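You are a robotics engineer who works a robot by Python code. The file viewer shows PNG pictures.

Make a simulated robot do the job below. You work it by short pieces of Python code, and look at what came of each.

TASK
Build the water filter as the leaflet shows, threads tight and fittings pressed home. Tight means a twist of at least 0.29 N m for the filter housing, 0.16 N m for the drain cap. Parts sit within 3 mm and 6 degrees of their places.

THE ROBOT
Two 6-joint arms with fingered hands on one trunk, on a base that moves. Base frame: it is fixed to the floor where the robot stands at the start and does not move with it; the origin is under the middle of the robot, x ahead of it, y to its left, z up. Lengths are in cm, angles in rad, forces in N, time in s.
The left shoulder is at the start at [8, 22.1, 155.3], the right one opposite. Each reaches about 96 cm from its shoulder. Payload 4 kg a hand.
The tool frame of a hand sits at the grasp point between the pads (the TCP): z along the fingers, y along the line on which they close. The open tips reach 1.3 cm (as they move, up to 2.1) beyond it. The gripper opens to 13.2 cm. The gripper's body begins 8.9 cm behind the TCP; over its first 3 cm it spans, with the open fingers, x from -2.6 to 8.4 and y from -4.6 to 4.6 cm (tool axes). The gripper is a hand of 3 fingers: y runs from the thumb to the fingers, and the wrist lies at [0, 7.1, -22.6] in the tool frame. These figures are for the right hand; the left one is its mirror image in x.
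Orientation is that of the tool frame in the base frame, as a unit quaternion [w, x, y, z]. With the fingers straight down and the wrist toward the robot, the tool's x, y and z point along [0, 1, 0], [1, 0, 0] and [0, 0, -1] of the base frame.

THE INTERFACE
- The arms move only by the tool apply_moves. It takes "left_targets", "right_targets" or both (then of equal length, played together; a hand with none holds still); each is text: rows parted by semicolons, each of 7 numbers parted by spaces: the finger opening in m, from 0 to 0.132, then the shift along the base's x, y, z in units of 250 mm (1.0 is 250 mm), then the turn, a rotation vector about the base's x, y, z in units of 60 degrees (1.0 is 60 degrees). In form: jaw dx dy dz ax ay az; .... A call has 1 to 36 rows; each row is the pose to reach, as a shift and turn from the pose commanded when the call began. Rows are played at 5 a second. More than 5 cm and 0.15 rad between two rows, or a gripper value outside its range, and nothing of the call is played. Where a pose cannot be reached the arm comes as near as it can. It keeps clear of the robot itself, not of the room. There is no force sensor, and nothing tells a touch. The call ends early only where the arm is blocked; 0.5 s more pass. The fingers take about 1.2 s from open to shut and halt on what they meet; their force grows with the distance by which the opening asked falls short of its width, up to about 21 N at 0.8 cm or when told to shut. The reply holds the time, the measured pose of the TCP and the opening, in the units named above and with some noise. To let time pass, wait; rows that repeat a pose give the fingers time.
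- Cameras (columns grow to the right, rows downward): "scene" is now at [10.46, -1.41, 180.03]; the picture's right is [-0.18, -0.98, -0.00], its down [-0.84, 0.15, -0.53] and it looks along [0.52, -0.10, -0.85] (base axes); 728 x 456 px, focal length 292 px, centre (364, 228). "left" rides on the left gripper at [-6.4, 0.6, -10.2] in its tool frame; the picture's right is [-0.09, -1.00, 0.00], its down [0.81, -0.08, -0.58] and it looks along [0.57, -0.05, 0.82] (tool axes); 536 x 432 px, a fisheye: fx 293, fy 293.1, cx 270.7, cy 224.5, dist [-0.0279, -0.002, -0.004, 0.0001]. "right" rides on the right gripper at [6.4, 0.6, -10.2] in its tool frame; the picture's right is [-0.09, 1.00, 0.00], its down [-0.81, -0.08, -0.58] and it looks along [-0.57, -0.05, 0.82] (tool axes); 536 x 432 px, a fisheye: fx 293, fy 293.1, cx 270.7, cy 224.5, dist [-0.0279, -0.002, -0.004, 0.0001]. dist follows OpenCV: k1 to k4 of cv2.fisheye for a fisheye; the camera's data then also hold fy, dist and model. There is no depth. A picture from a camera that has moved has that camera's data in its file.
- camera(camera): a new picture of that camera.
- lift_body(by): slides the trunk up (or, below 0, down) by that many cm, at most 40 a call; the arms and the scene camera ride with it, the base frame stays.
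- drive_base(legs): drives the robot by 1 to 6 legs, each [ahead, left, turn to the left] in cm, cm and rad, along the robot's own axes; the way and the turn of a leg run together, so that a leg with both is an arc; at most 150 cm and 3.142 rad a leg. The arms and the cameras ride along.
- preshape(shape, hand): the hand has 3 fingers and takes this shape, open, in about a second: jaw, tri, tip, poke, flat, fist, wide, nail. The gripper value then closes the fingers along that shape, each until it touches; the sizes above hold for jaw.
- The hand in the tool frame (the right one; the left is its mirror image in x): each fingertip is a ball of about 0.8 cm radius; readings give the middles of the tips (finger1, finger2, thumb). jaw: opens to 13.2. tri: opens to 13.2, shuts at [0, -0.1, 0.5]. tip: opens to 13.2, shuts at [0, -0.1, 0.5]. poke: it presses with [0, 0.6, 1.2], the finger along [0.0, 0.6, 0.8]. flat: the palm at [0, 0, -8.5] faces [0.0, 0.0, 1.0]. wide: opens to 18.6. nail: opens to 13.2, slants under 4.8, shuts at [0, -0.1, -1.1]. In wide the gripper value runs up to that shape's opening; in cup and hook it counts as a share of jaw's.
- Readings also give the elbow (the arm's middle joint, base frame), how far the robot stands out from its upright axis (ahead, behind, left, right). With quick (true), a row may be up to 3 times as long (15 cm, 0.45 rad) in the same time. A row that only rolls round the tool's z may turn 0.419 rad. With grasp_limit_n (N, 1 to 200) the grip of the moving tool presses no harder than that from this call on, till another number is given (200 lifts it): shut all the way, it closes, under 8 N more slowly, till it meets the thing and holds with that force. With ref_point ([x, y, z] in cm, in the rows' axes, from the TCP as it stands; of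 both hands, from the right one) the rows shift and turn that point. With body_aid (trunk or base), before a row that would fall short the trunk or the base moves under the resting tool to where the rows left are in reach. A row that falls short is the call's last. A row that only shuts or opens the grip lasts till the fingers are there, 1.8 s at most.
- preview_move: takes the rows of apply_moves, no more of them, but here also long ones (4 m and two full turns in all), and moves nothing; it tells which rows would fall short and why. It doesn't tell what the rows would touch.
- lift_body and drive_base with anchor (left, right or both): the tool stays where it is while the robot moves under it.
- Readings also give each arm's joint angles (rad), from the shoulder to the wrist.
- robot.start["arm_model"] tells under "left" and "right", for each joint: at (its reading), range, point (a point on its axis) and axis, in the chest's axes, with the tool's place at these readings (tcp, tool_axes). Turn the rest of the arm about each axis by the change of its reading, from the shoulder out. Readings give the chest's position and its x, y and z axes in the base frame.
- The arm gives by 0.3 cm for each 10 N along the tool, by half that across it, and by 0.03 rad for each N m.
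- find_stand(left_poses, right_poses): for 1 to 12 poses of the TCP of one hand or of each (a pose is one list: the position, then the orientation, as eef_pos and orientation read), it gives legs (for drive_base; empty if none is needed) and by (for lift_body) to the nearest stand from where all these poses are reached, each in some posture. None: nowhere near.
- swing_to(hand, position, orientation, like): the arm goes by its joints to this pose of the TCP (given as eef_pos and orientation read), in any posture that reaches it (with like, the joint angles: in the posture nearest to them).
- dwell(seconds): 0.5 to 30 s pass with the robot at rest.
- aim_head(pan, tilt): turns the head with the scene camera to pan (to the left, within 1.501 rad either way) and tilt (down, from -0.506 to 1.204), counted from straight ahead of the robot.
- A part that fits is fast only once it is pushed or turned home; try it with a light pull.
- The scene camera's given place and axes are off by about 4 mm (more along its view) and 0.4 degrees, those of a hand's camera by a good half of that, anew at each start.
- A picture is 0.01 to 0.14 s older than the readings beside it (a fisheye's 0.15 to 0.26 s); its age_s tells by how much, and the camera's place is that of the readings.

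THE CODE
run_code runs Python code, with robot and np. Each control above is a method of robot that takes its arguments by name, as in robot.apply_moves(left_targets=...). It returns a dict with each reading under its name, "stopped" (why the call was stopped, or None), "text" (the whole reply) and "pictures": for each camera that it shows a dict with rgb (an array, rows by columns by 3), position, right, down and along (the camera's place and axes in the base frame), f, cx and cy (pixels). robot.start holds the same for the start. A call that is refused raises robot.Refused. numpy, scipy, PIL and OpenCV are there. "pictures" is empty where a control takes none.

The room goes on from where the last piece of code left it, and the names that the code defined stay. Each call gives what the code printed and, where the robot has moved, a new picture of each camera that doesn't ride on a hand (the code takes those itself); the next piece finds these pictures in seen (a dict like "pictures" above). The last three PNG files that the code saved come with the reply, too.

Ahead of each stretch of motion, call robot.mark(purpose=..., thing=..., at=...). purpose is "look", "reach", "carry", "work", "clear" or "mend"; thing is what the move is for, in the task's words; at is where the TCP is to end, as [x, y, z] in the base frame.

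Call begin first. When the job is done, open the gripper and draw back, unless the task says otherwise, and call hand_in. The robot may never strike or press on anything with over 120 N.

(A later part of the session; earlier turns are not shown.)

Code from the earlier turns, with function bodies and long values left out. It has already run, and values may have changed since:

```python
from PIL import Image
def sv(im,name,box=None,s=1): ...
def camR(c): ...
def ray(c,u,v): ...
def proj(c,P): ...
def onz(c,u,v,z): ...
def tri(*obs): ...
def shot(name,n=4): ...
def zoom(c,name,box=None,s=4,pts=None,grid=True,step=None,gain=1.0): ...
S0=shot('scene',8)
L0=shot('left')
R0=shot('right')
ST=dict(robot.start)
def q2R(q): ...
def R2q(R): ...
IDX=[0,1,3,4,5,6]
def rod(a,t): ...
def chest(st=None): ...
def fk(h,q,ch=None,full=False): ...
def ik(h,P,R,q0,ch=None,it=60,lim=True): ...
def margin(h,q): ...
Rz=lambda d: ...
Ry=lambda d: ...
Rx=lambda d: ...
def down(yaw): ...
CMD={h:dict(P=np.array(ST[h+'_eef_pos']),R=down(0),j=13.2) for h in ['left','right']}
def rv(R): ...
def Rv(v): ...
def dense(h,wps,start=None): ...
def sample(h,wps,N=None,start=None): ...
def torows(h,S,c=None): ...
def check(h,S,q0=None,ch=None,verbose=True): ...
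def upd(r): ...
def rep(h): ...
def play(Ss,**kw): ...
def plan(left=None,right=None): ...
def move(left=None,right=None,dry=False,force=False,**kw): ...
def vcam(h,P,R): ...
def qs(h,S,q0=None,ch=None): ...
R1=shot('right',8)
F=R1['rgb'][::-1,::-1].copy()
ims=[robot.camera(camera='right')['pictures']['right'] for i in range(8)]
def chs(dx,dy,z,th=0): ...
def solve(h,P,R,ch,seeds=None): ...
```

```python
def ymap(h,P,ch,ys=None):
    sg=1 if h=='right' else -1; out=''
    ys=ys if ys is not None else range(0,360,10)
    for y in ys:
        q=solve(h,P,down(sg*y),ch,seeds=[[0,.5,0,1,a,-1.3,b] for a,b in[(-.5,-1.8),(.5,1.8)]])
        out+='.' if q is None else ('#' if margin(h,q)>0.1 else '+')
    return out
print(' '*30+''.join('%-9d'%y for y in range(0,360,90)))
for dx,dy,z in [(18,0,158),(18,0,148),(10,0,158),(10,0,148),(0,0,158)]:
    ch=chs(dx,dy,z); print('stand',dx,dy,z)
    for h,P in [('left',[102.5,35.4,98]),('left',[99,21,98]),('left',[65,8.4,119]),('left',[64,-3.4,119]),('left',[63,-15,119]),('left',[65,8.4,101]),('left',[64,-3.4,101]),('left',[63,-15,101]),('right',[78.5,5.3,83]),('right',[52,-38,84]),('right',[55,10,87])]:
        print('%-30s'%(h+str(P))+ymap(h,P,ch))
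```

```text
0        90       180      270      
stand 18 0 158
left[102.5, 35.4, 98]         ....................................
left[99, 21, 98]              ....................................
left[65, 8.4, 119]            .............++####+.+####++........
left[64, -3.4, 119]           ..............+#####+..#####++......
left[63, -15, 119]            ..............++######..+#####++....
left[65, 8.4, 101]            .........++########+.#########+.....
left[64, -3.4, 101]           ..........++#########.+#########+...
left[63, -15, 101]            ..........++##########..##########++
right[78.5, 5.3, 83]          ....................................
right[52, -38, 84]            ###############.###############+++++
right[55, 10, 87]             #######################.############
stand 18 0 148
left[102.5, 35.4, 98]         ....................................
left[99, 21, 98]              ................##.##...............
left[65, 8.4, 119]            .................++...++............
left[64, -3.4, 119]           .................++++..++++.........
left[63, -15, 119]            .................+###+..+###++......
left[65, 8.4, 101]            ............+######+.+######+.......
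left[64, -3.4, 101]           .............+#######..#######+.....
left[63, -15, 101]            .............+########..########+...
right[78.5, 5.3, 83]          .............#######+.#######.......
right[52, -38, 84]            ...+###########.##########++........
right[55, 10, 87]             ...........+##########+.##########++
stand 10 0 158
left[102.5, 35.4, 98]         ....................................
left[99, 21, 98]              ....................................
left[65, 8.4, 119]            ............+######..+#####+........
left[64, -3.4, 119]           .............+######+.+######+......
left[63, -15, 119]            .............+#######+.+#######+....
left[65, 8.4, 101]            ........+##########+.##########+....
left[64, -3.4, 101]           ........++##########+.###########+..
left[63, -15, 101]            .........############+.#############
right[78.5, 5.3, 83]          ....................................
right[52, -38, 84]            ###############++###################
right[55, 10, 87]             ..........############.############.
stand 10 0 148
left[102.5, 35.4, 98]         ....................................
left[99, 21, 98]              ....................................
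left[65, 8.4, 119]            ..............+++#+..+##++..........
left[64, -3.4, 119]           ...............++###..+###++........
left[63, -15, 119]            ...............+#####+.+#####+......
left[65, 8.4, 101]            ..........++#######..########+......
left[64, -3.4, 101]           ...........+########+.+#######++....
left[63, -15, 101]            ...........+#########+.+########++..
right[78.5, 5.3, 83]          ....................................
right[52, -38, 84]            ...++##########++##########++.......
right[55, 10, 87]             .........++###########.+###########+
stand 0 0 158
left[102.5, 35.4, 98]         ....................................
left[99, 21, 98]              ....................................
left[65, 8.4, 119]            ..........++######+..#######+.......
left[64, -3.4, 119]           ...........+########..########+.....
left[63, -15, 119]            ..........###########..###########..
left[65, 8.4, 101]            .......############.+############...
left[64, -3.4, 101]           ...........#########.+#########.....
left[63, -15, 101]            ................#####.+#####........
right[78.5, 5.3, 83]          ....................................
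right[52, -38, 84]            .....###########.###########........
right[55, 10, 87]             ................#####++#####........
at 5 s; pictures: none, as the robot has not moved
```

```python
wl=[dict(P=[67,30.6,102.5],R=Ry(-22)@down(0),b=3),dict(P=[64,31,106],R=Ry(-22)@down(-75),b=4),dict(P=[66,31,105],R=down(-150))]
wr=[dict(P=[71,-3,100],R=down(150))]
Ss=plan(left=wl,right=wr)
for h in Ss:
    q,_,_=check(h,Ss[h]); print(qs(h,Ss[h])[:,4])
    P,R,j=Ss[h][-1]; print(ik(h,P,R,q,chs(17,0,155)),ik(h,P,R,q,chs(17,0,148)))
print(robot.preview_move(**{h+'_targets':torows(h,Ss[h]) for h in Ss})['text'])
```

```text
left 25 rows; margin -0.01 err 0.0518 max dq 0.27 elbow z min 121 q [ 0.1   0.4   1.44 -0.29 -1.2  -2.7 ]
[-2.02 -2.02 -2.02 -2.02 -2.01 -2.   -1.98 -1.95 -1.92 -1.88 -1.83 -1.77 -1.71 -1.65 -1.58 -1.53 -1.47 -1.42 -1.37 -1.32 -1.28 -1.25 -1.22 -1.2
 -1.2 ]
(array([ 0.15, -0.04,  0.  ,  2.02, -0.25, -1.33, -2.79]), np.float64(3.0866602685254576e-07)) (array([ 0.15,  0.04,  0.  ,  2.15, -0.24, -1.53, -2.84]), np.float64(3.775091868816484e-07))
right 25 rows; margin 0.37 err 0.0001 max dq 0.05 elbow z min 127 q [-0.38  0.71  0.77 -0.6  -1.08 -2.06]
[-1.64 -1.63 -1.61 -1.59 -1.56 -1.54 -1.51 -1.49 -1.46 -1.44 -1.41 -1.39 -1.36 -1.34 -1.31 -1.29 -1.26 -1.24 -1.21 -1.18 -1.16 -1.13 -1.1  -1.09
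 -1.08]
(array([-0.52,  0.21,  0.  ,  1.57, -0.59, -1.41, -2.12]), np.float64(5.9794054265259e-06)) (array([-0.51,  0.24,  0.  ,  1.73, -0.58, -1.57, -2.23]), np.float64(6.231239410433557e-05))
left hand would fall short: row 1, 2, 3, 4, 5, 6, 7, 8, 9, 10, 11, 12, 13, 14, 15 (row 1: joint 5 at its end (1 is at the shoulder); short by 0.4 cm and 0.035 rad; another posture of the arm reaches the last pose; with body_aid the robot looks for a place from which the rows are in reach)
left fingertips at the last pose, as now bent (base frame): [[58.7, 28.4, 104.7], [59.9, 26.3, 104.7], [72.2, 34.8, 104.8]]
right fingertips at the last pose, as now bent (base frame): [[63.9, -0.2, 99.7], [65.1, 1.9, 99.7], [77.4, -6.6, 99.8]]
at 5 s; pictures: scene
```

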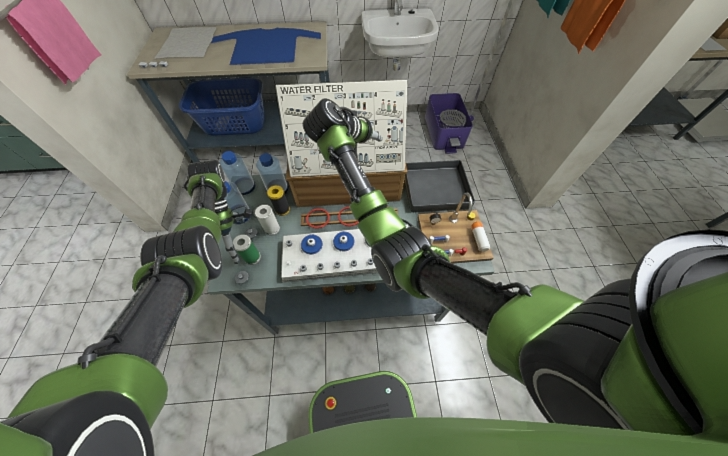

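```python
for w0,w1 in [([72.5,30.6,101.5],[68,31,105]),([73,30.6,101],[68,31,104])]:
    wl=[dict(P=w0,R=Ry(-22)@down(0),b=3),dict(P=w1,R=Ry(-18)@down(-75),b=4),dict(P=[66,31,105],R=down(-150))]
    Ss=plan(left=wl,right=wr); print(qs('left',Ss['left'])[:,4])
    print([round(min((P+R@np.array([0,s*7.5,.5]))[2] for s in(-1,1))-.8,1) for P,R,j in Ss['left']])
    print(robot.preview_move(**{h+'_targets':torows(h,Ss[h]) for h in Ss})['text'])
```

```text
[-1.97 -1.93 -1.87 -1.84 -1.83 -1.85 -1.85 -1.84 -1.82 -1.79 -1.75 -1.7  -1.65 -1.6  -1.54 -1.48 -1.43 -1.37 -1.33 -1.28 -1.25 -1.22 -1.2  -1.2 ]
[np.float64(97.3), np.float64(97.3), np.float64(97.4), np.float64(97.7), np.float64(98.0), np.float64(98.5), np.float64(99.1), np.float64(99.6), np.float64(100.2), np.float64(100.9), np.float64(101.5), np.float64(102.2), np.float64(102.7), np.float64(103.1), np.float64(103.4), np.float64(103.6), np.float64(103.7), np.float64(103.6), np.float64(103.6), np.float64(103.6), np.float64(103.6), np.float64(103.6), np.float64(103.7), np.float64(103.7)]
every row is in reach
left fingertips at the last pose, as now bent (base frame): [[58.7, 28.4, 104.7], [59.9, 26.3, 104.7], [72.2, 34.8, 104.8]]
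right fingertips at the last pose, as now bent (base frame): [[63.9, -0.2, 99.7], [65.1, 1.9, 99.7], [77.4, -6.6, 99.8]]
[-1.96 -1.91 -1.84 -1.8  -1.8  -1.81 -1.82 -1.81 -1.79 -1.76 -1.73 -1.68 -1.63 -1.58 -1.52 -1.46 -1.41 -1.36 -1.32 -1.28 -1.24 -1.22 -1.2  -1.2 ]
[np.float64(97.2), np.float64(97.1), np.float64(97.0), np.float64(97.2), np.float64(97.5), np.float64(97.9), np.float64(98.4), np.float64(98.9), np.float64(99.5), np.float64(100.0), np.float64(100.6), np.float64(101.3), np.float64(101.8), np.float64(102.2), np.float64(102.6), np.float64(102.8), np.float64(103.1), np.float64(103.1), np.float64(103.2), np.float64(103.2), np.float64(103.3), np.float64(103.5), np.float64(103.6), np.float64(103.7)]
every row is in reach
left fingertips at the last pose, as now bent (base frame): [[58.7, 28.4, 104.7], [59.9, 26.3, 104.7], [72.2, 34.8, 104.8]]
right fingertips at the last pose, as now bent (base frame): [[63.9, -0.2, 99.7], [65.1, 1.9, 99.7], [77.4, -6.6, 99.8]]
at 5 s; pictures: scene
```

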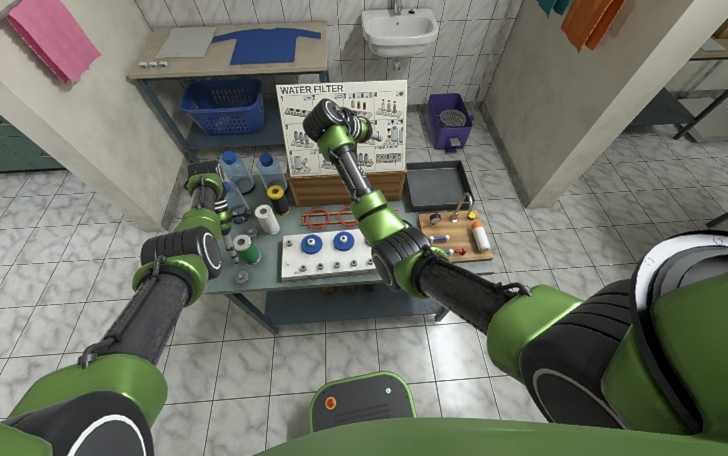

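```python
robot.mark(purpose='reach',thing='O-ring',at=[71,-3,100])
wl=[dict(P=[72.5,30.6,101.5],R=Ry(-22)@down(0),b=3),dict(P=[68,31,105],R=Ry(-18)@down(-75),b=4),dict(P=[66,31,105],R=down(-150))]
move(left=wl,right=wr,force=True)
R2=shot('right',6); L1=shot('left',6); S1=shot('scene',6)
zoom(R2,'a.png',None,2.5); zoom(L1,'b.png',None,2.5)
```

```text
left at [ 65.83  31.11 105.19] off [-0.17  0.11  0.19] rot off deg [-0.1   0.06 -0.  ] grip 13.18 q [ 0.1   0.39  1.47 -0.28 -1.21 -2.71]
right at [ 71.07  -2.8  100.1 ] off [0.07 0.2  0.1 ] rot off deg [ 0.02 -0.26 -0.16] grip 13.19 q [-0.38  0.7   0.81 -0.61 -1.1  -2.06]
at 11 s; pictures: scene, a.png, b.png
```

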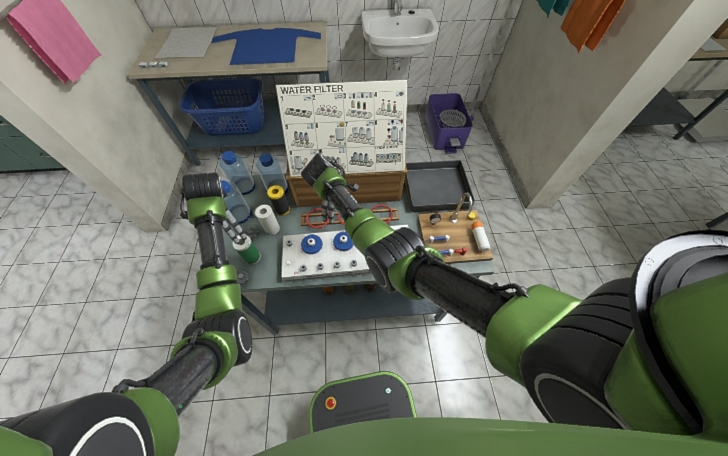

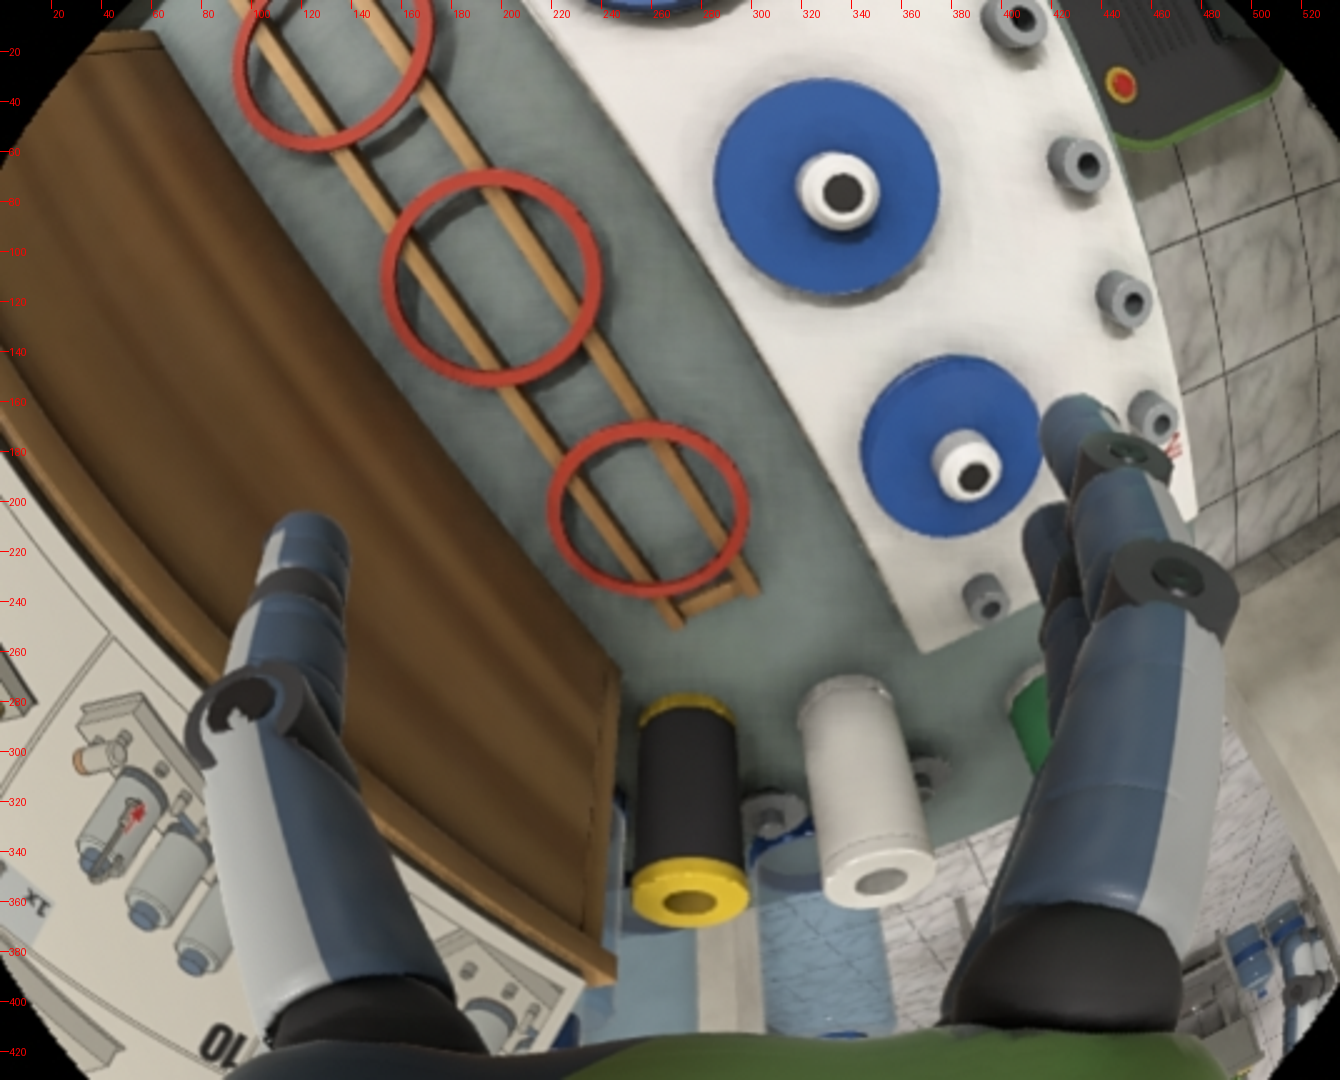

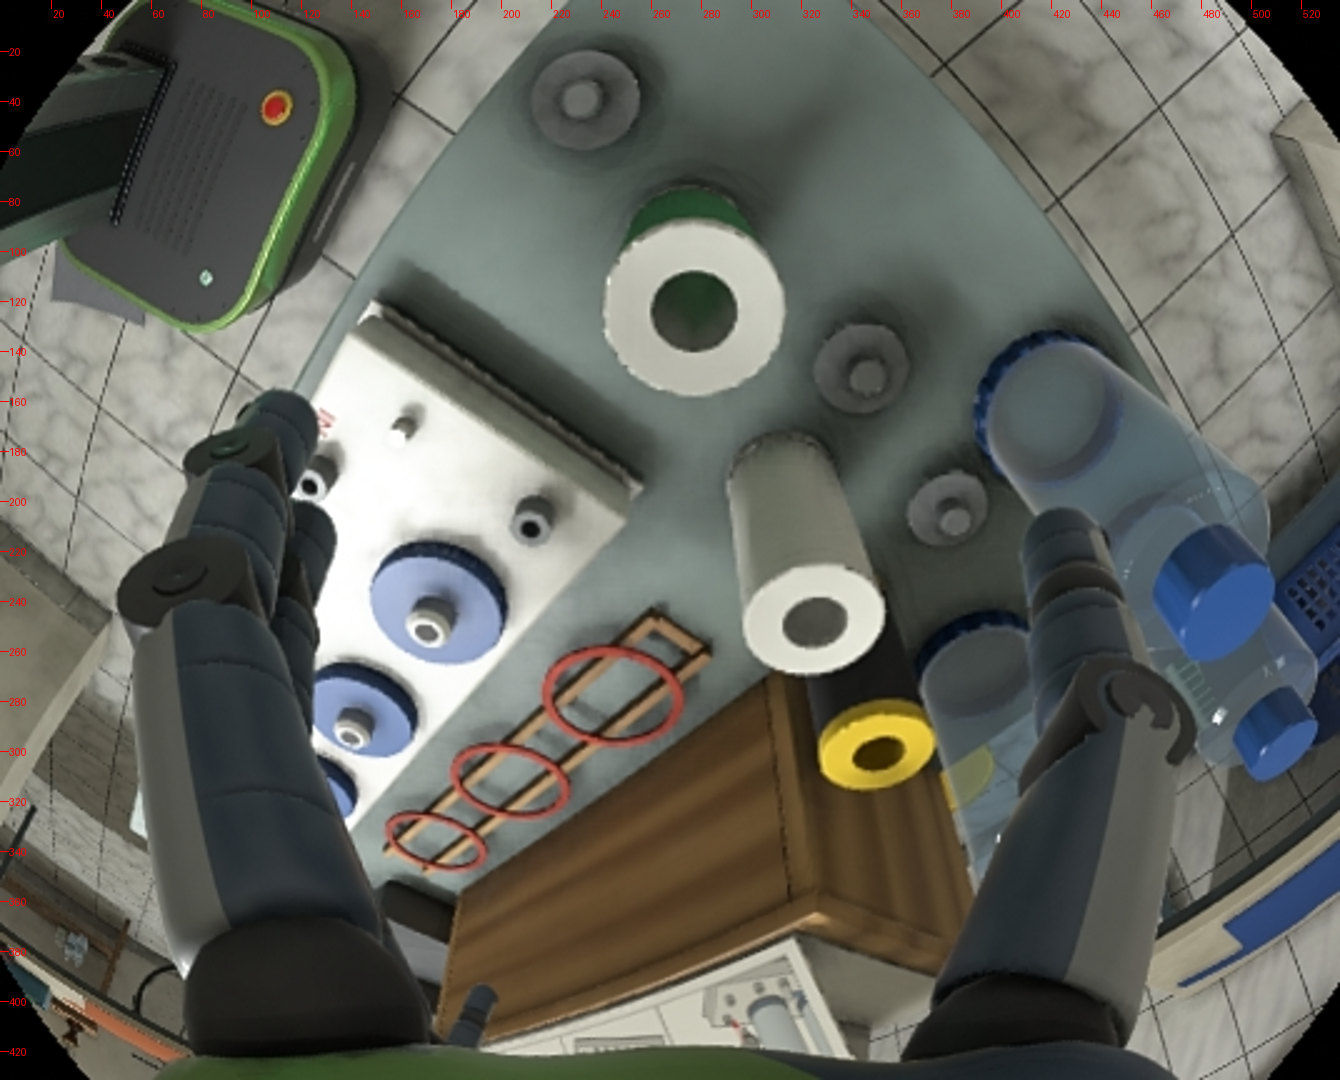

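```python
robot.mark(purpose='reach',thing='O-ring',at=[71,-3,100])
r=upd(robot.drive_base(legs=[[17,0,0]],anchor='both')); print(r['text'])
r=upd(robot.lift_body(by=-7,anchor='both')); print(r['text'])
rep('left');rep('right')
R3=shot('right',6); L2=shot('left',6); S2=shot('scene',6)
sv(np.hstack([R2['rgb'],R3['rgb']]),'a.png',None,1.4)
print(R2['position'],R3['position'],L1['position'],L2['position'])
```

```text
clock: 15.2
left_eef_pos: [65.91, 31.01, 105.3]
left_orientation: [0.001, 0.866, -0.5, 0.001]
left_grip_width: 13.18
left_shape: jaw
left_fingertips: [[-1.23, 7.38, 0.48], [1.19, 7.38, 0.55], [-0.01, -7.53, 0.45]]
left_joint angles: [0.157, -0.049, 0.0, 2.035, -0.237, -1.325, -2.796]
left_elbow: [27.11, 22.61, 117.43]
right_eef_pos: [70.97, -2.86, 100.17]
right_orientation: [0.0, -0.5, 0.866, 0.002]
right_grip_width: 13.19
right_shape: jaw
right_fingertips: [[1.14, 7.38, 0.55], [-1.11, 7.41, 0.47], [0.02, -7.54, 0.39]]
right_joint angles: [-0.52, 0.209, 0.0, 1.573, -0.597, -1.415, -2.114]
right_elbow: [34.89, -16.48, 119.36]
trunk travel left (down, up): [-80.5, 3.5]
robot x, y, heading: [17.11, -0.09, -0.005]
stands out: [61.8, 29.0, 39.0, 31.8]
chest position: [17.4, 0.07, 155.18]
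chest axes: [[1.0, 0.0, -0.0014], [0.0, 1.0, -0.0006], [0.0014, 0.0006, 1.0]]
head pan, tilt: [-0.183, 1.011]
clock: 16.8
left_eef_pos: [65.9, 30.99, 105.18]
left_orientation: [0.001, 0.866, -0.5, 0.001]
left_grip_width: 13.18
left_shape: jaw
left_fingertips: [[-1.23, 7.38, 0.48], [1.19, 7.38, 0.55], [-0.01, -7.53, 0.45]]
left_joint angles: [0.155, 0.024, 0.0, 2.166, -0.232, -1.525, -2.843]
left_elbow: [29.81, 22.96, 111.24]
right_eef_pos: [71.21, -2.88, 100.35]
right_orientation: [0.0, -0.499, 0.867, 0.002]
right_grip_width: 13.19
right_shape: jaw
right_fingertips: [[1.14, 7.38, 0.55], [-1.11, 7.41, 0.47], [0.02, -7.54, 0.39]]
right_joint angles: [-0.52, 0.243, 0.0, 1.728, -0.588, -1.573, -2.218]
right_elbow: [36.29, -15.93, 112.95]
trunk travel left (down, up): [-73.5, 10.5]
robot x, y, heading: [17.1, -0.09, -0.005]
stands out: [61.9, 29.0, 38.9, 31.8]
chest position: [17.46, 0.13, 148.56]
chest axes: [[1.0, 0.0, -0.0023], [0.0, 1.0, -0.0007], [0.0023, 0.0007, 1.0]]
head pan, tilt: [-0.183, 1.011]
left at [ 65.9   30.99 105.18] off [-0.1  -0.01  0.18] rot off deg [-0.16 -0.04 -0.  ] grip 13.18 q [ 0.15  0.02  2.17 -0.23 -1.52 -2.84]
right at [ 71.21  -2.88 100.35] off [0.21 0.12 0.35] rot off deg [ 0.2   0.11 -0.16] grip 13.19 q [-0.52  0.24  1.73 -0.59 -1.57 -2.22]
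[ 67.3   -7.92 110.27] [ 67.4   -8.12 110.4 ] [ 62.12  36.25 115.44] [ 62.29  36.3  115.44]
at 17 s; pictures: scene, a.png
```

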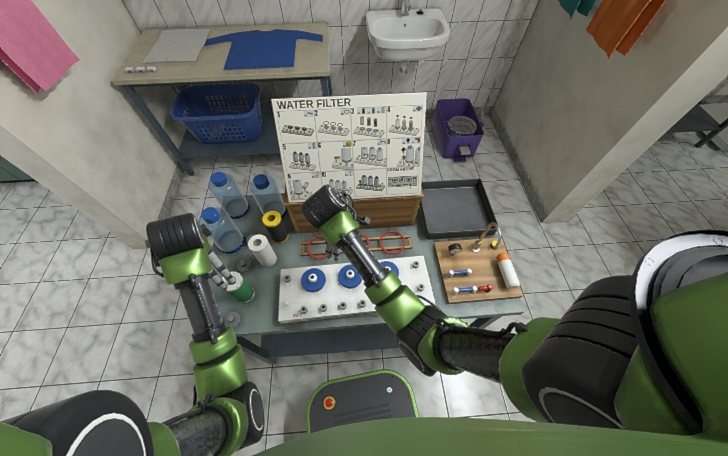

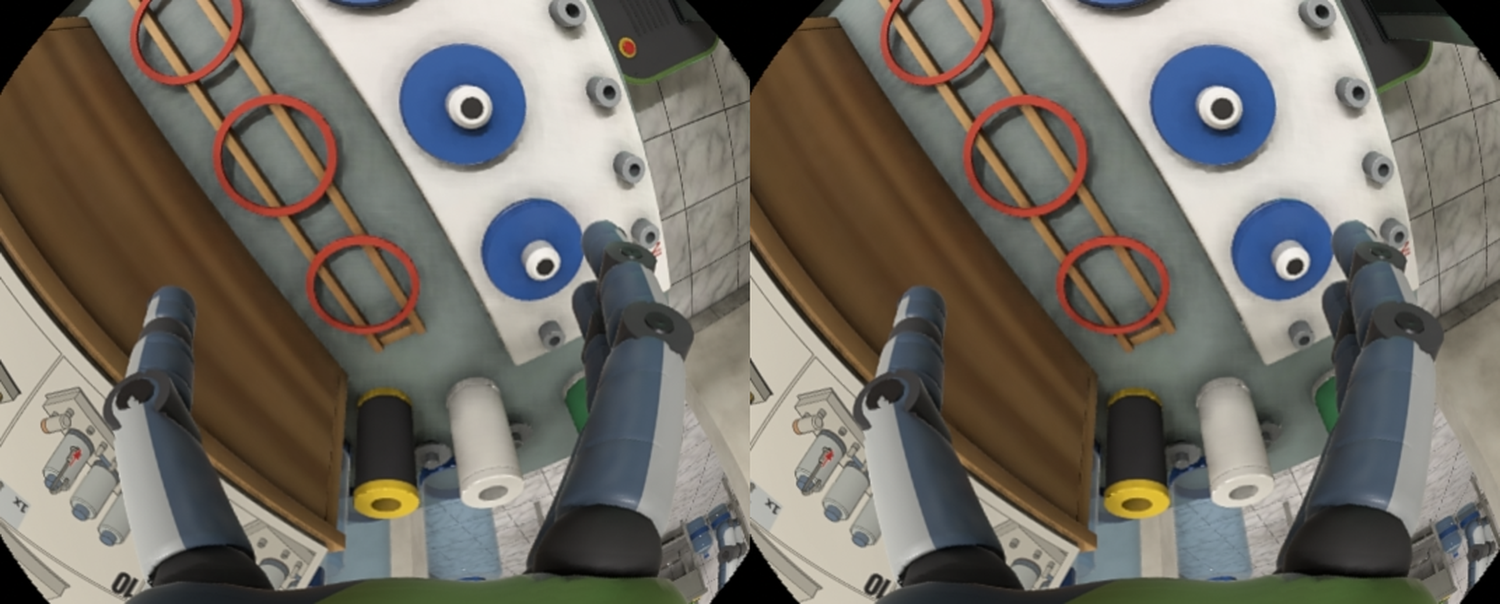

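```python
from scipy.ndimage import map_coordinates, gaussian_filter
VW={}   # views: name -> (camera name, raw picture)
MC={k:np.zeros(6) for k in['left','right','scene']}; VC={}
def addview(n,cam,c): VW[n]=(cam,c); VC[n]=np.zeros(6); return n
def corr(c,d):
    R=camR(c); M=R@Rv(np.radians(d[3:])); o=dict(c); o.update(position=np.array(c['position'])+R@d[:3],right=M[:,0],down=M[:,1],along=M[:,2]); return o
def V(n): cam,c=VW[n]; return corr(c,MC[cam]+VC[n])
def rays(c,uv):
    uv=np.asarray(uv,float).reshape(-1,2); x=(uv[:,0]-c['cx'])/c['f']; y=(uv[:,1]-c['cy'])/c.get('fy',c['f'])
    if c.get('model','').startswith('fish'):
        td=np.maximum(np.hypot(x,y),1e-9); t=td.copy(); k=c['dist']
        for i in range(8): t=td/(1+k[0]*t**2+k[1]*t**4+k[2]*t**6+k[3]*t**8)
        d=np.stack([np.sin(t)*x/td,np.sin(t)*y/td,np.cos(t)],1)
    else: d=np.stack([x,y,np.ones_like(x)],1); d/=np.linalg.norm(d,axis=1)[:,None]
    return d@camR(c).T
def circ(C,a,R=None):
    d=np.stack([np.cos(a),np.sin(a),0*a],1)*C[3]
    return np.array(C[:3])+(d if R is None else d@R.T)
def samp(img,uv): return np.stack([map_coordinates(img[...,k],[uv[...,1],uv[...,0]],order=1,mode='nearest') for k in range(img.shape[2])],-1)
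def edges(c,C,search=5,w=1.5,arc=None,n=48,pol=0,mode='edge',scales=(0.9,0.95,1,1.05,1.1),R=None,thr=6,uv0=None):
    img=gaussian_filter(c['rgb'].astype(float),(.6,.6,0)); a=np.linspace(0,2*np.pi,n,endpoint=False)
    if arc is not None:   # arc=(centre deg relative to the direction away from the camera, half width deg)
        f=np.arctan2(C[1]-c['position'][1],C[0]-c['position'][0]); a=f+np.radians(arc[0]+np.linspace(-arc[1],arc[1],n))
    p=proj(c,circ(C,a,R)); t=proj(c,circ(C,a+.01,R))-p; nr=np.stack([t[:,1],-t[:,0]],1); nr/=np.linalg.norm(nr,axis=1)[:,None]
    c0=proj(c,np.array(C[:3])); nr*=np.sign(((p-c0)*nr).sum(1))[:,None]
    if uv0 is not None: p=p+(np.array(uv0)-c0); c0=np.array(uv0)
    if mode=='red': img=(img[...,0]-np.maximum(img[...,1],img[...,2])*1.3)[...,None]
    def resp(q):
        if mode=='red': return samp(img,q)[...,0]
        g=samp(img,q+.5*nr)-samp(img,q-.5*nr); m=np.linalg.norm(g,axis=-1)
        return m*(np.sign(g.sum(-1))==pol) if pol else m
    sh=np.array([(i,j) for i in np.arange(-search,search+.1,.5 if search<4 else 1) for j in np.arange(-search,search+.1,.5 if search<4 else 1)])
    best=(-1e9,None)
    for s in scales:
        q=c0+(p-c0)*s; r=resp(q[None]+sh[:,None]); sc=(np.sqrt(np.maximum(r,0))).mean(1); k=sc.argmax()
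        if sc[k]>best[0]: best=(sc[k],q+sh[k])
    q=best[1]; ds=np.arange(-w,w+.01,.1); r=resp(q[None]+ds[:,None,None]*nr[None])
    if mode=='red':
        ww=np.clip(r-r.max(0)*.5,0,r.max(0)*.2+1e-6); off=(ww*ds[:,None]).sum(0)/np.maximum(ww.sum(0),1e-9); ok=(r.max(0)>25)&(ww[0]==0)&(ww[-1]==0)
    else:
        k=r.argmax(0); ww=np.maximum(r-r.max(0)*.7,0); off=(ww*ds[:,None]).sum(0)/np.maximum(ww.sum(0),1e-9); ok=(r.max(0)>thr)&(k>0)&(k<len(ds)-1)
    q=q+off[:,None]*nr; H,W=img.shape[:2]; ok&=(q[:,0]>1)&(q[:,0]<W-2)&(q[:,1]>1)&(q[:,1]<H-2)
    return q[ok]
def cres(c,C,uv,R=None):
    d=rays(c,uv); o=np.array(c['position'])-np.array(C[:3])
    if R is not None: d=d@R; o=o@R
    t=-o[2]/d[:,2]; X=o[:2]+t[:,None]*d[:,:2]; a=np.arctan2(X[:,1],X[:,0])
    p=proj(c,circ(C,a,R)); tt=proj(c,circ(C,a+.001,R))-p; nr=np.stack([tt[:,1],-tt[:,0]],1); nr/=np.linalg.norm(nr,axis=1)[:,None]
    return ((uv-p)*nr).sum(1)
CI={}; OB={}; PT={}; OP={}; TIE={}
def obs(v,name,**kw):
    q=edges(V(v),CI[name],**kw); OB[(v,name)]=q; return q
def bundle(verbose=True,fixcal=False,views=None):
    ob={k:q for k,q in OB.items() if len(q)>5}; vs=sorted({k[0] for k in list(ob)+list(OP)}); cs=sorted({k[1] for k in ob}); ps=sorted({k[1] for k in OP}); cams=['left','right','scene']
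    x0=np.r_[np.concatenate([MC[k] for k in cams]),np.concatenate([VC[v] for v in vs]),np.concatenate([CI[n] for n in cs]),np.concatenate([PT[n] for n in ps]) if ps else []]
    iv={v:18+6*i for i,v in enumerate(vs)}; ic={n:18+6*len(vs)+4*i for i,n in enumerate(cs)}; ip={n:18+6*len(vs)+4*len(cs)+3*i for i,n in enumerate(ps)}
    im={k:6*i for i,k in enumerate(cams)}; blocks=[]
    sg={'left':np.array([.2,.2,.25,.2,.2,.2]),'right':np.array([.2,.2,.25,.2,.2,.2]),'scene':np.array([.4,.4,.8,.4,.4,.4])}
    sv_=np.array([.07,.07,.07,.1,.1,.1]); rob=lambda r,s:np.sign(r)*np.sqrt(np.log1p((r/s)**2))*s
    for k in cams: blocks.append((np.arange(im[k],im[k]+6),lambda x,k=k:x/sg[k]))
    for v in vs: blocks.append((np.arange(iv[v],iv[v]+6),lambda x,v=v:x/(sv_*(2 if VW[v][0]=='scene' else 1))))
    for (v,n),q in ob.items():
        blocks.append((np.r_[im[VW[v][0]]+np.arange(6),iv[v]+np.arange(6),ic[n]+np.arange(4)],lambda x,v=v,q=q:rob(cres(corr(VW[v][1],x[:6]+x[6:12]),x[12:],q),.6)/.35*np.sqrt(4/48)))
    for (v,n),q in OP.items():
        blocks.append((np.r_[im[VW[v][0]]+np.arange(6),iv[v]+np.arange(6),ip[n]+np.arange(3)],lambda x,v=v,q=q:rob(proj(corr(VW[v][1],x[:6]+x[6:12]),x[12:])-np.array(q),1.5)/.6))
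    for n in cs: blocks.append((ic[n]+np.arange(4),lambda x,c0=np.array(CI[n]):(x-c0)/5))
    for n in ps: blocks.append((ip[n]+np.arange(3),lambda x,c0=np.array(PT[n]):(x-c0)/5))
    for key,(names,comps) in TIE.items():
        nn=[n for n in names if n in ic]
        for a,b in zip(nn[:-1],nn[1:]):
            blocks.append((np.r_[ic[a]+np.array(comps),ic[b]+np.array(comps)],lambda x,m=len(comps):(x[:m]-x[m:])/.015))
    x=x0.copy()
    for it in range(12):
        H=np.zeros((len(x),len(x))); g=np.zeros(len(x)); cost=0
        for idx,f in blocks:
            xi=x[idx]; r=f(xi); J=np.zeros((len(r),len(idx)))
            for k in range(len(idx)):
                if len(idx)>=15 and 6<=k<12: J[:,k]=J[:,k-6]; continue
                xx=xi.copy(); xx[k]+=1e-4; J[:,k]=(f(xx)-r)/1e-4
            H[np.ix_(idx,idx)]+=J.T@J; g[idx]+=J.T@r; cost+=r@r
        dx=-np.linalg.solve(H,g); x+=dx*(.6 if it<4 else .9)
        if np.abs(dx).max()<2e-3: break
    sd=np.sqrt(np.diag(np.linalg.inv(H)))
    for k in cams: MC[k]=x[im[k]:im[k]+6]
    for v in vs: VC[v]=x[iv[v]:iv[v]+6]
    for n in cs: CI[n]=x[ic[n]:ic[n]+4]
    for n in ps: PT[n]=x[ip[n]:ip[n]+3]
    if verbose:
        print('cost',round(cost,1),'it',it)
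        for k in cams: print(k,MC[k],'sd',sd[im[k]:im[k]+6])
        for n in cs:
            if verbose is True or n in verbose: print('%-6s'%n,CI[n],'sd',sd[ic[n]:ic[n]+3],' '.join('%s:%.2f'%(v,np.sqrt(np.median(cres(V(v),CI[n],q)**2))) for (v,m),q in ob.items() if m==n))
        for n in ps:
            if verbose is True or n in verbose: print('%-6s'%n,PT[n],'sd',sd[ip[n]:ip[n]+3],' '.join('%s:%.1f'%(v,np.linalg.norm(proj(V(v),PT[n])-q)) for (v,m),q in OP.items() if m==n))
for n,c in dict(S0=S0,S2=S2).items(): addview(n,'scene',c)
for n,c in dict(L0=L0,L1=L1,L2=L2).items(): addview(n,'left',c)
for n,c in dict(R0=R0,R1=R1,R2=R2,R3=R3).items(): addview(n,'right',c)
px={'sp1':dict(R2=(388.5,190),L1=(170,251.5),S0=(310,241)),'sp2':dict(R2=(336.5,76.5),L1=(139.5,293),S0=(342.7,237.7)),
 'cw':dict(R2=(352,352),L1=(325.5,248),L0=(63,61),S0=(252.7,210.7)),'ck':dict(R2=(275.5,360),L1=(350.5,301),R1=(484.7,23.3),S0=(274.7,191)),
 'cg':dict(L1=(277.3,124),L0=(231.5,167),S0=(240.7,241.5)),'pg':dict(R2=(395.7,242),L1=(211.5,211),S0=(288,241.7)),'p1':dict(R2=(463.5,168.5),L1=(123.5,193.7),S0=(302.2,266.6)),
 'r1':dict(R2=(258.5,203),L1=(244.7,278),S0=(317,217.6)),'r2':dict(R2=(196.5,110),L1=(204,311.7),S0=(348.7,215.6)),'k1':dict(L1=(232,39.3),L0=(323.5,166.5)),'k2':dict(L1=(346.5,150.7),L0=(139,127)),'k3':dict(L1=(381.5,207.7),L0=(61,107))}
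for n,d in px.items():
    P,e=tri(*[(V(v),*q) for v,q in d.items() if v[0]!='S']); print(n,P,e)
    CI[n]=np.r_[P,{'s':.65,'c':1.2,'p':.38,'r':4.25,'k':.8}[n[0]]]
```

```text
sp1 [65.35  8.55 87.1 ] [0.1 0.1]
sp2 [64.41 -3.18 87.09] [0.14 0.14]
cw [77.63 24.08 92.52] [0.07 0.22 0.25]
ck [86.39 19.29 92.64] [0.3  0.07 0.34]
cg [65.92 31.47 93.16] [0.19 0.19]
pg [67.17 16.53 85.67] [0.01 0.01]
p1 [56.26 12.16 85.63] [0.1 0.1]
r1 [78.66  5.33 81.52] [0.04 0.04]
r2 [77.16 -7.22 81.7 ] [0.08 0.08]
k1 [58.28 34.67 84.18] [0.13 0.13]
k2 [75.76 31.81 84.22] [0.2 0.2]
k3 [84.77 29.04 84.58] [0.17 0.17]
at 17 s; pictures: none, as the robot has not moved
```

```python
def show(v,name,box=None,s=2.5,extra=None,gain=1.0):
    pts=[q for (vv,n),q in OB.items() if vv==v]+[np.array([q]) for (vv,n),q in OP.items() if vv==v]
    if extra is not None: pts.append(np.array(extra).reshape(-1,2))
    return zoom(VW[v][1],name,box,s,pts=np.vstack(pts) if pts else None,gain=gain)
for n,d in px.items():
    for v,q in d.items():
        vs=[v]+({'R2':['R3'],'L1':['L2']}.get(v,[]))
        for vv in vs:
            if n[0]=='r': obs(vv,n,mode='red',w=5 if vv[0]!='S' else 3,search=2,uv0=q,scales=(.96,1,1.04))
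            elif vv[0]=='S':
                if n[0]=='c': obs(vv,n,search=2,uv0=q,pol=1,w=1)
            else: obs(vv,n,search=3,uv0=q,pol=1 if n[0] in'scp' else 0,w=1.2,thr=3)
CI['r3']=np.array([75.8,-20.2,81.6,4.25])
obs('S0','r3',mode='red',w=3,search=2,uv0=(380.5,213.6)); 
for v in['L1','L2']: obs(v,'r3',mode='red',w=4,search=2,uv0=(174,336))
for v in['R2','R3']: obs(v,'r3',mode='red',w=5,search=6,scales=(1,))
for n,P,q in [('p2',[55.8,6.2,85.6],(452.7,120.5)),('p3',[55.3,0.2,85.6],(434.7,65.3)),('p4',[54.9,-5.8,85.6],(408,8))]:
    CI[n]=np.r_[P,.38]
    for v in['R2','R3']: obs(v,n,search=3,uv0=q,pol=1,w=1.2)
for n,P in [('b1',[65.35,8.55,84.7]),('b2',[64.4,-3.2,84.7])]:
    CI[n]=np.r_[P,3.9]
    for v in['R2','R3','L1','L2']:
        if n=='b2' and v[0]=='L': continue
        obs(v,n,search=6,arc=(0,80) if (n=='b2' or v[0]=='L') else (25,55),w=1.5,pol=1,scales=(.97,1,1.03))
TIE={'sp':(['sp1','sp2','sp3'],[2,3]),'c':(['cw','cg','ck'],[2,3]),'p':(['pg','p1','p2','p3','p4','p5','p6','pf1','pf2'],[2,3]),'r':(['r1','r2','r3'],[2,3]),'k':(['k1','k2','k3'],[2,3]),'b':(['b1','b2','b3'],[2,3])}
bundle()
show('R2','a.png',None,2.6); show('L1','b.png',None,2.6)
```

```text
cost 156.4 it 8
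left [-0.17 -0.11 -0.23  0.1   0.14 -0.03] sd [0.05 0.11 0.13 0.1  0.1  0.11]
right [-0.05 -0.07 -0.4   0.1   0.06  0.11] sd [0.11 0.15 0.12 0.13 0.13 0.1 ]
scene [ 0.04  0.13 -0.43 -0.07 -0.02  0.1 ] sd [0.36 0.36 0.38 0.23 0.24 0.23]
b1     [65.2   8.56 85.46  3.86] sd [0.07 0.08 0.21] R2:0.07 R3:0.08 L1:0.11 L2:0.15
b2     [64.43 -2.86 85.46  3.87] sd [0.08 0.11 0.21] R2:0.20 R3:0.33
cg     [66.   31.54 92.64  1.37] sd [0.05 0.05 0.19] L1:0.10 L2:0.09 L0:0.15 S0:0.28
ck     [86.27 19.52 92.64  1.36] sd [0.09 0.07 0.19] R2:0.09 R3:0.05 L1:0.11 L2:0.10 R1:0.09 S0:0.28
cw     [77.64 24.05 92.64  1.37] sd [0.07 0.05 0.19] R2:0.05 R3:0.08 L1:0.08 L2:0.12 L0:0.10 S0:7.37
k1     [58.   34.8  83.15  0.83] sd [0.07 0.06 0.23] L1:0.65 L2:0.23 L0:0.18
k2     [76.25 31.9  83.15  0.85] sd [0.08 0.06 0.23] L1:0.19 L2:0.23 L0:0.16
k3     [85.96 28.89 83.15  0.85] sd [0.13 0.07 0.23] L1:0.16 L2:0.22 L0:0.23
p1     [55.98 12.25 85.73  0.48] sd [0.07 0.07 0.2 ] R2:0.08 R3:0.06 L1:0.08 L2:0.11
p2     [55.52  6.3  85.73  0.48] sd [0.08 0.09 0.2 ] R2:0.05 R3:0.06
p3     [55.07  0.35 85.73  0.48] sd [0.08 0.1  0.2 ] R2:0.05 R3:0.03
p4     [54.63 -5.61 85.73  0.48] sd [0.09 0.11 0.2 ] R2:0.05 R3:0.04
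pg     [67.01 16.73 85.73  0.48] sd [0.06 0.06 0.2 ] R2:0.08 R3:0.10 L1:0.07 L2:0.07
r1     [78.63  5.35 81.65  4.37] sd [0.08 0.09 0.22] R2:0.10 R3:0.11 L1:0.11 L2:0.16 S0:0.28
r2     [77.22 -7.51 81.65  4.37] sd [0.09 0.12 0.22] R2:0.11 R3:0.11 L1:0.12 L2:0.14 S0:0.26
r3     [ 75.82 -20.35  81.65   4.37] sd [0.11 0.17 0.22] S0:0.32 L1:0.20 L2:0.17 R2:0.09 R3:0.07
sp1    [65.18  8.55 87.16  0.64] sd [0.06 0.08 0.2 ] R2:0.07 R3:0.05 L1:0.20 L2:0.22
sp2    [64.27 -3.36 87.16  0.65] sd [0.08 0.11 0.2 ] R2:0.16 R3:0.14 L1:0.40 L2:0.39
at 17 s; pictures: a.png, b.png
```

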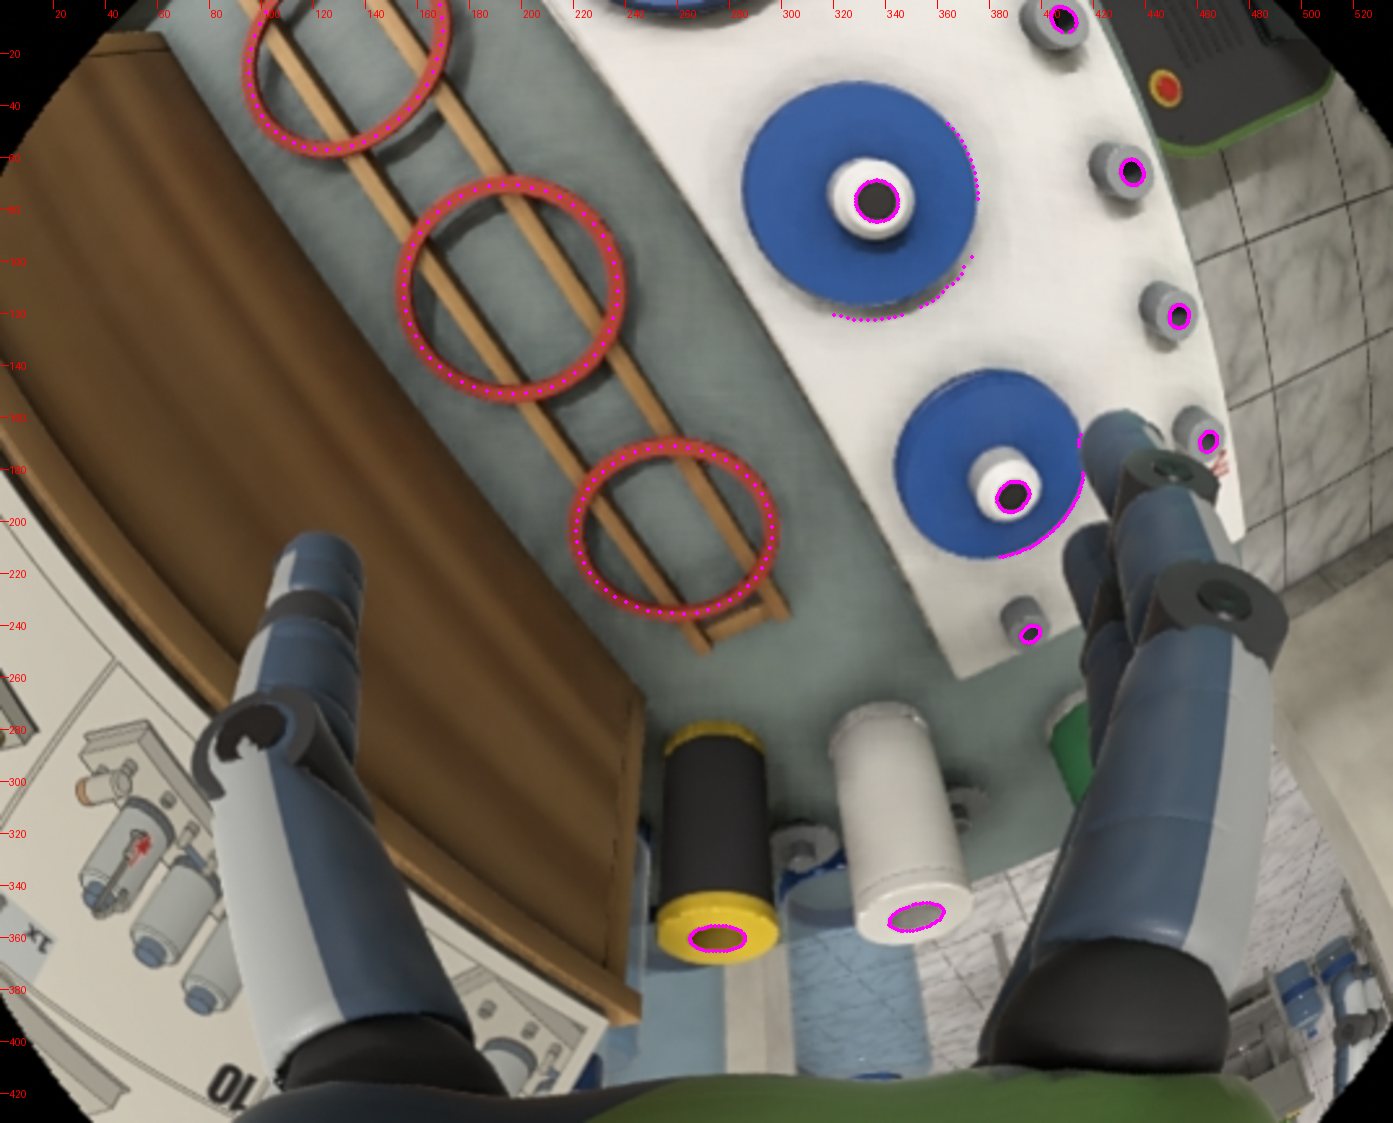

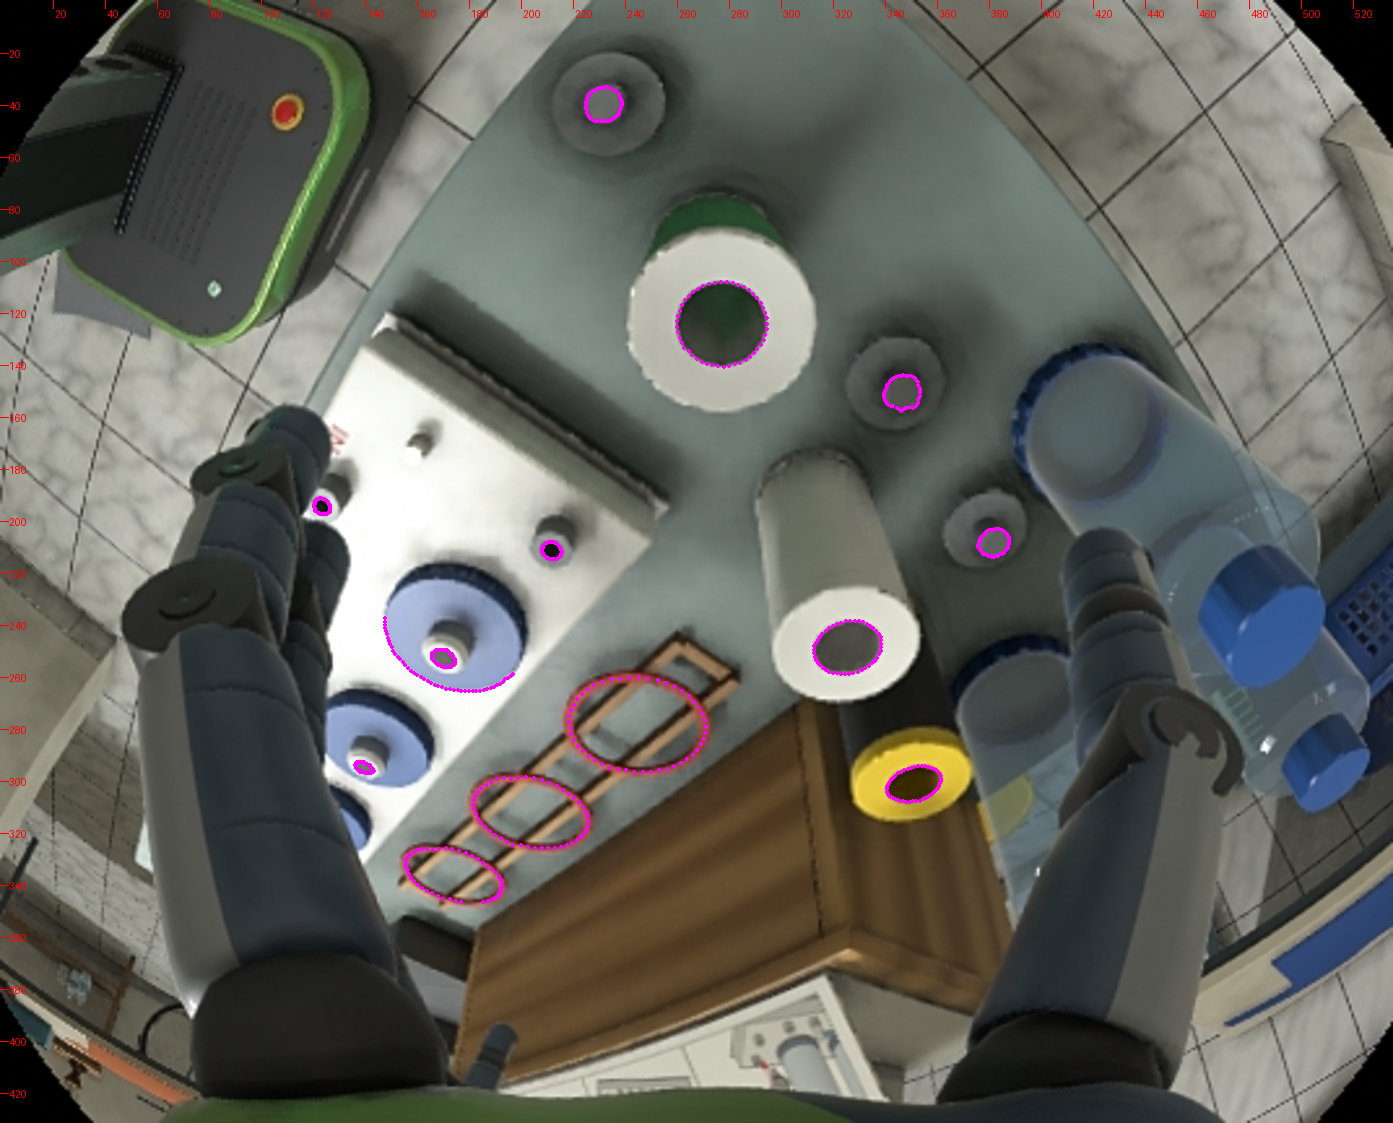

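```python
del OB[('S0','cw')]
CI['b2']=np.r_[CI['sp2'][:2],CI['b1'][2:]]
for v in['R2','R3']: obs(v,'b2',search=1,arc=(0,90),w=1.2,pol=1,scales=(1,))
for v in['L1','L2']: obs(v,'b2',search=1,arc=(30,45),w=1.2,pol=1,scales=(1,))
bundle(verbose=['b1','b2','sp1','sp2','r1','r2','r3'])
def toolcam(h):
    c=vcam(h,np.zeros(3),np.eye(3)); return corr(c,MC[h])
def ballpts(c,P,r=.8,n=40):
    d=np.array(P)-c['position']; d/=np.linalg.norm(d); u=np.cross(d,[0,1,0.1]); u/=np.linalg.norm(u); w=np.cross(d,u); a=np.linspace(0,2*np.pi,n)
    return proj(c,np.array(P)+r*(np.outer(np.cos(a),u)+np.outer(np.sin(a),w)))
tc=toolcam('right'); pts=np.vstack([ballpts(tc,P) for P in ST['right_fingertips']])
a=zoom(R2,None,(80,180,170,260),7,pts=pts); b=zoom(R2,None,(395,145,485,245),7,pts=pts)
I=Image.new('RGB',(1260,700)); I.paste(a,(0,0)); I.paste(b,(630,0)); I.save('a.png')
zoom(R2,'b.png',(200,150,400,290),7,gain=1.4); zoom(L1,'c.png',(130,110,330,310),6,gain=1.2)
```

```text
cost 111.8 it 6
left [-0.17 -0.1  -0.23  0.12  0.15 -0.02] sd [0.05 0.11 0.12 0.1  0.1  0.11]
right [-0.06 -0.08 -0.39  0.1   0.07  0.12] sd [0.11 0.15 0.12 0.12 0.13 0.1 ]
scene [ 0.04  0.13 -0.49 -0.07 -0.02  0.1 ] sd [0.36 0.36 0.38 0.23 0.24 0.23]
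b1     [65.21  8.57 85.5   3.83] sd [0.07 0.08 0.21] R2:0.05 R3:0.06 L1:0.11 L2:0.12
b2     [64.26 -3.38 85.51  3.84] sd [0.08 0.11 0.21] R2:0.13 R3:0.14 L1:0.15 L2:0.16
r1     [78.63  5.36 81.64  4.37] sd [0.08 0.09 0.22] R2:0.10 R3:0.11 L1:0.09 L2:0.16 S0:0.30
r2     [77.22 -7.51 81.64  4.37] sd [0.09 0.12 0.22] R2:0.12 R3:0.11 L1:0.12 L2:0.13 S0:0.27
r3     [ 75.82 -20.35  81.64   4.37] sd [0.11 0.17 0.22] S0:0.32 L1:0.21 L2:0.15 R2:0.08 R3:0.07
sp1    [65.19  8.56 87.15  0.64] sd [0.06 0.08 0.2 ] R2:0.07 R3:0.05 L1:0.19 L2:0.22
sp2    [64.27 -3.35 87.15  0.65] sd [0.08 0.11 0.2 ] R2:0.16 R3:0.14 L1:0.39 L2:0.39
at 17 s; pictures: a.png, b.png, c.png
```

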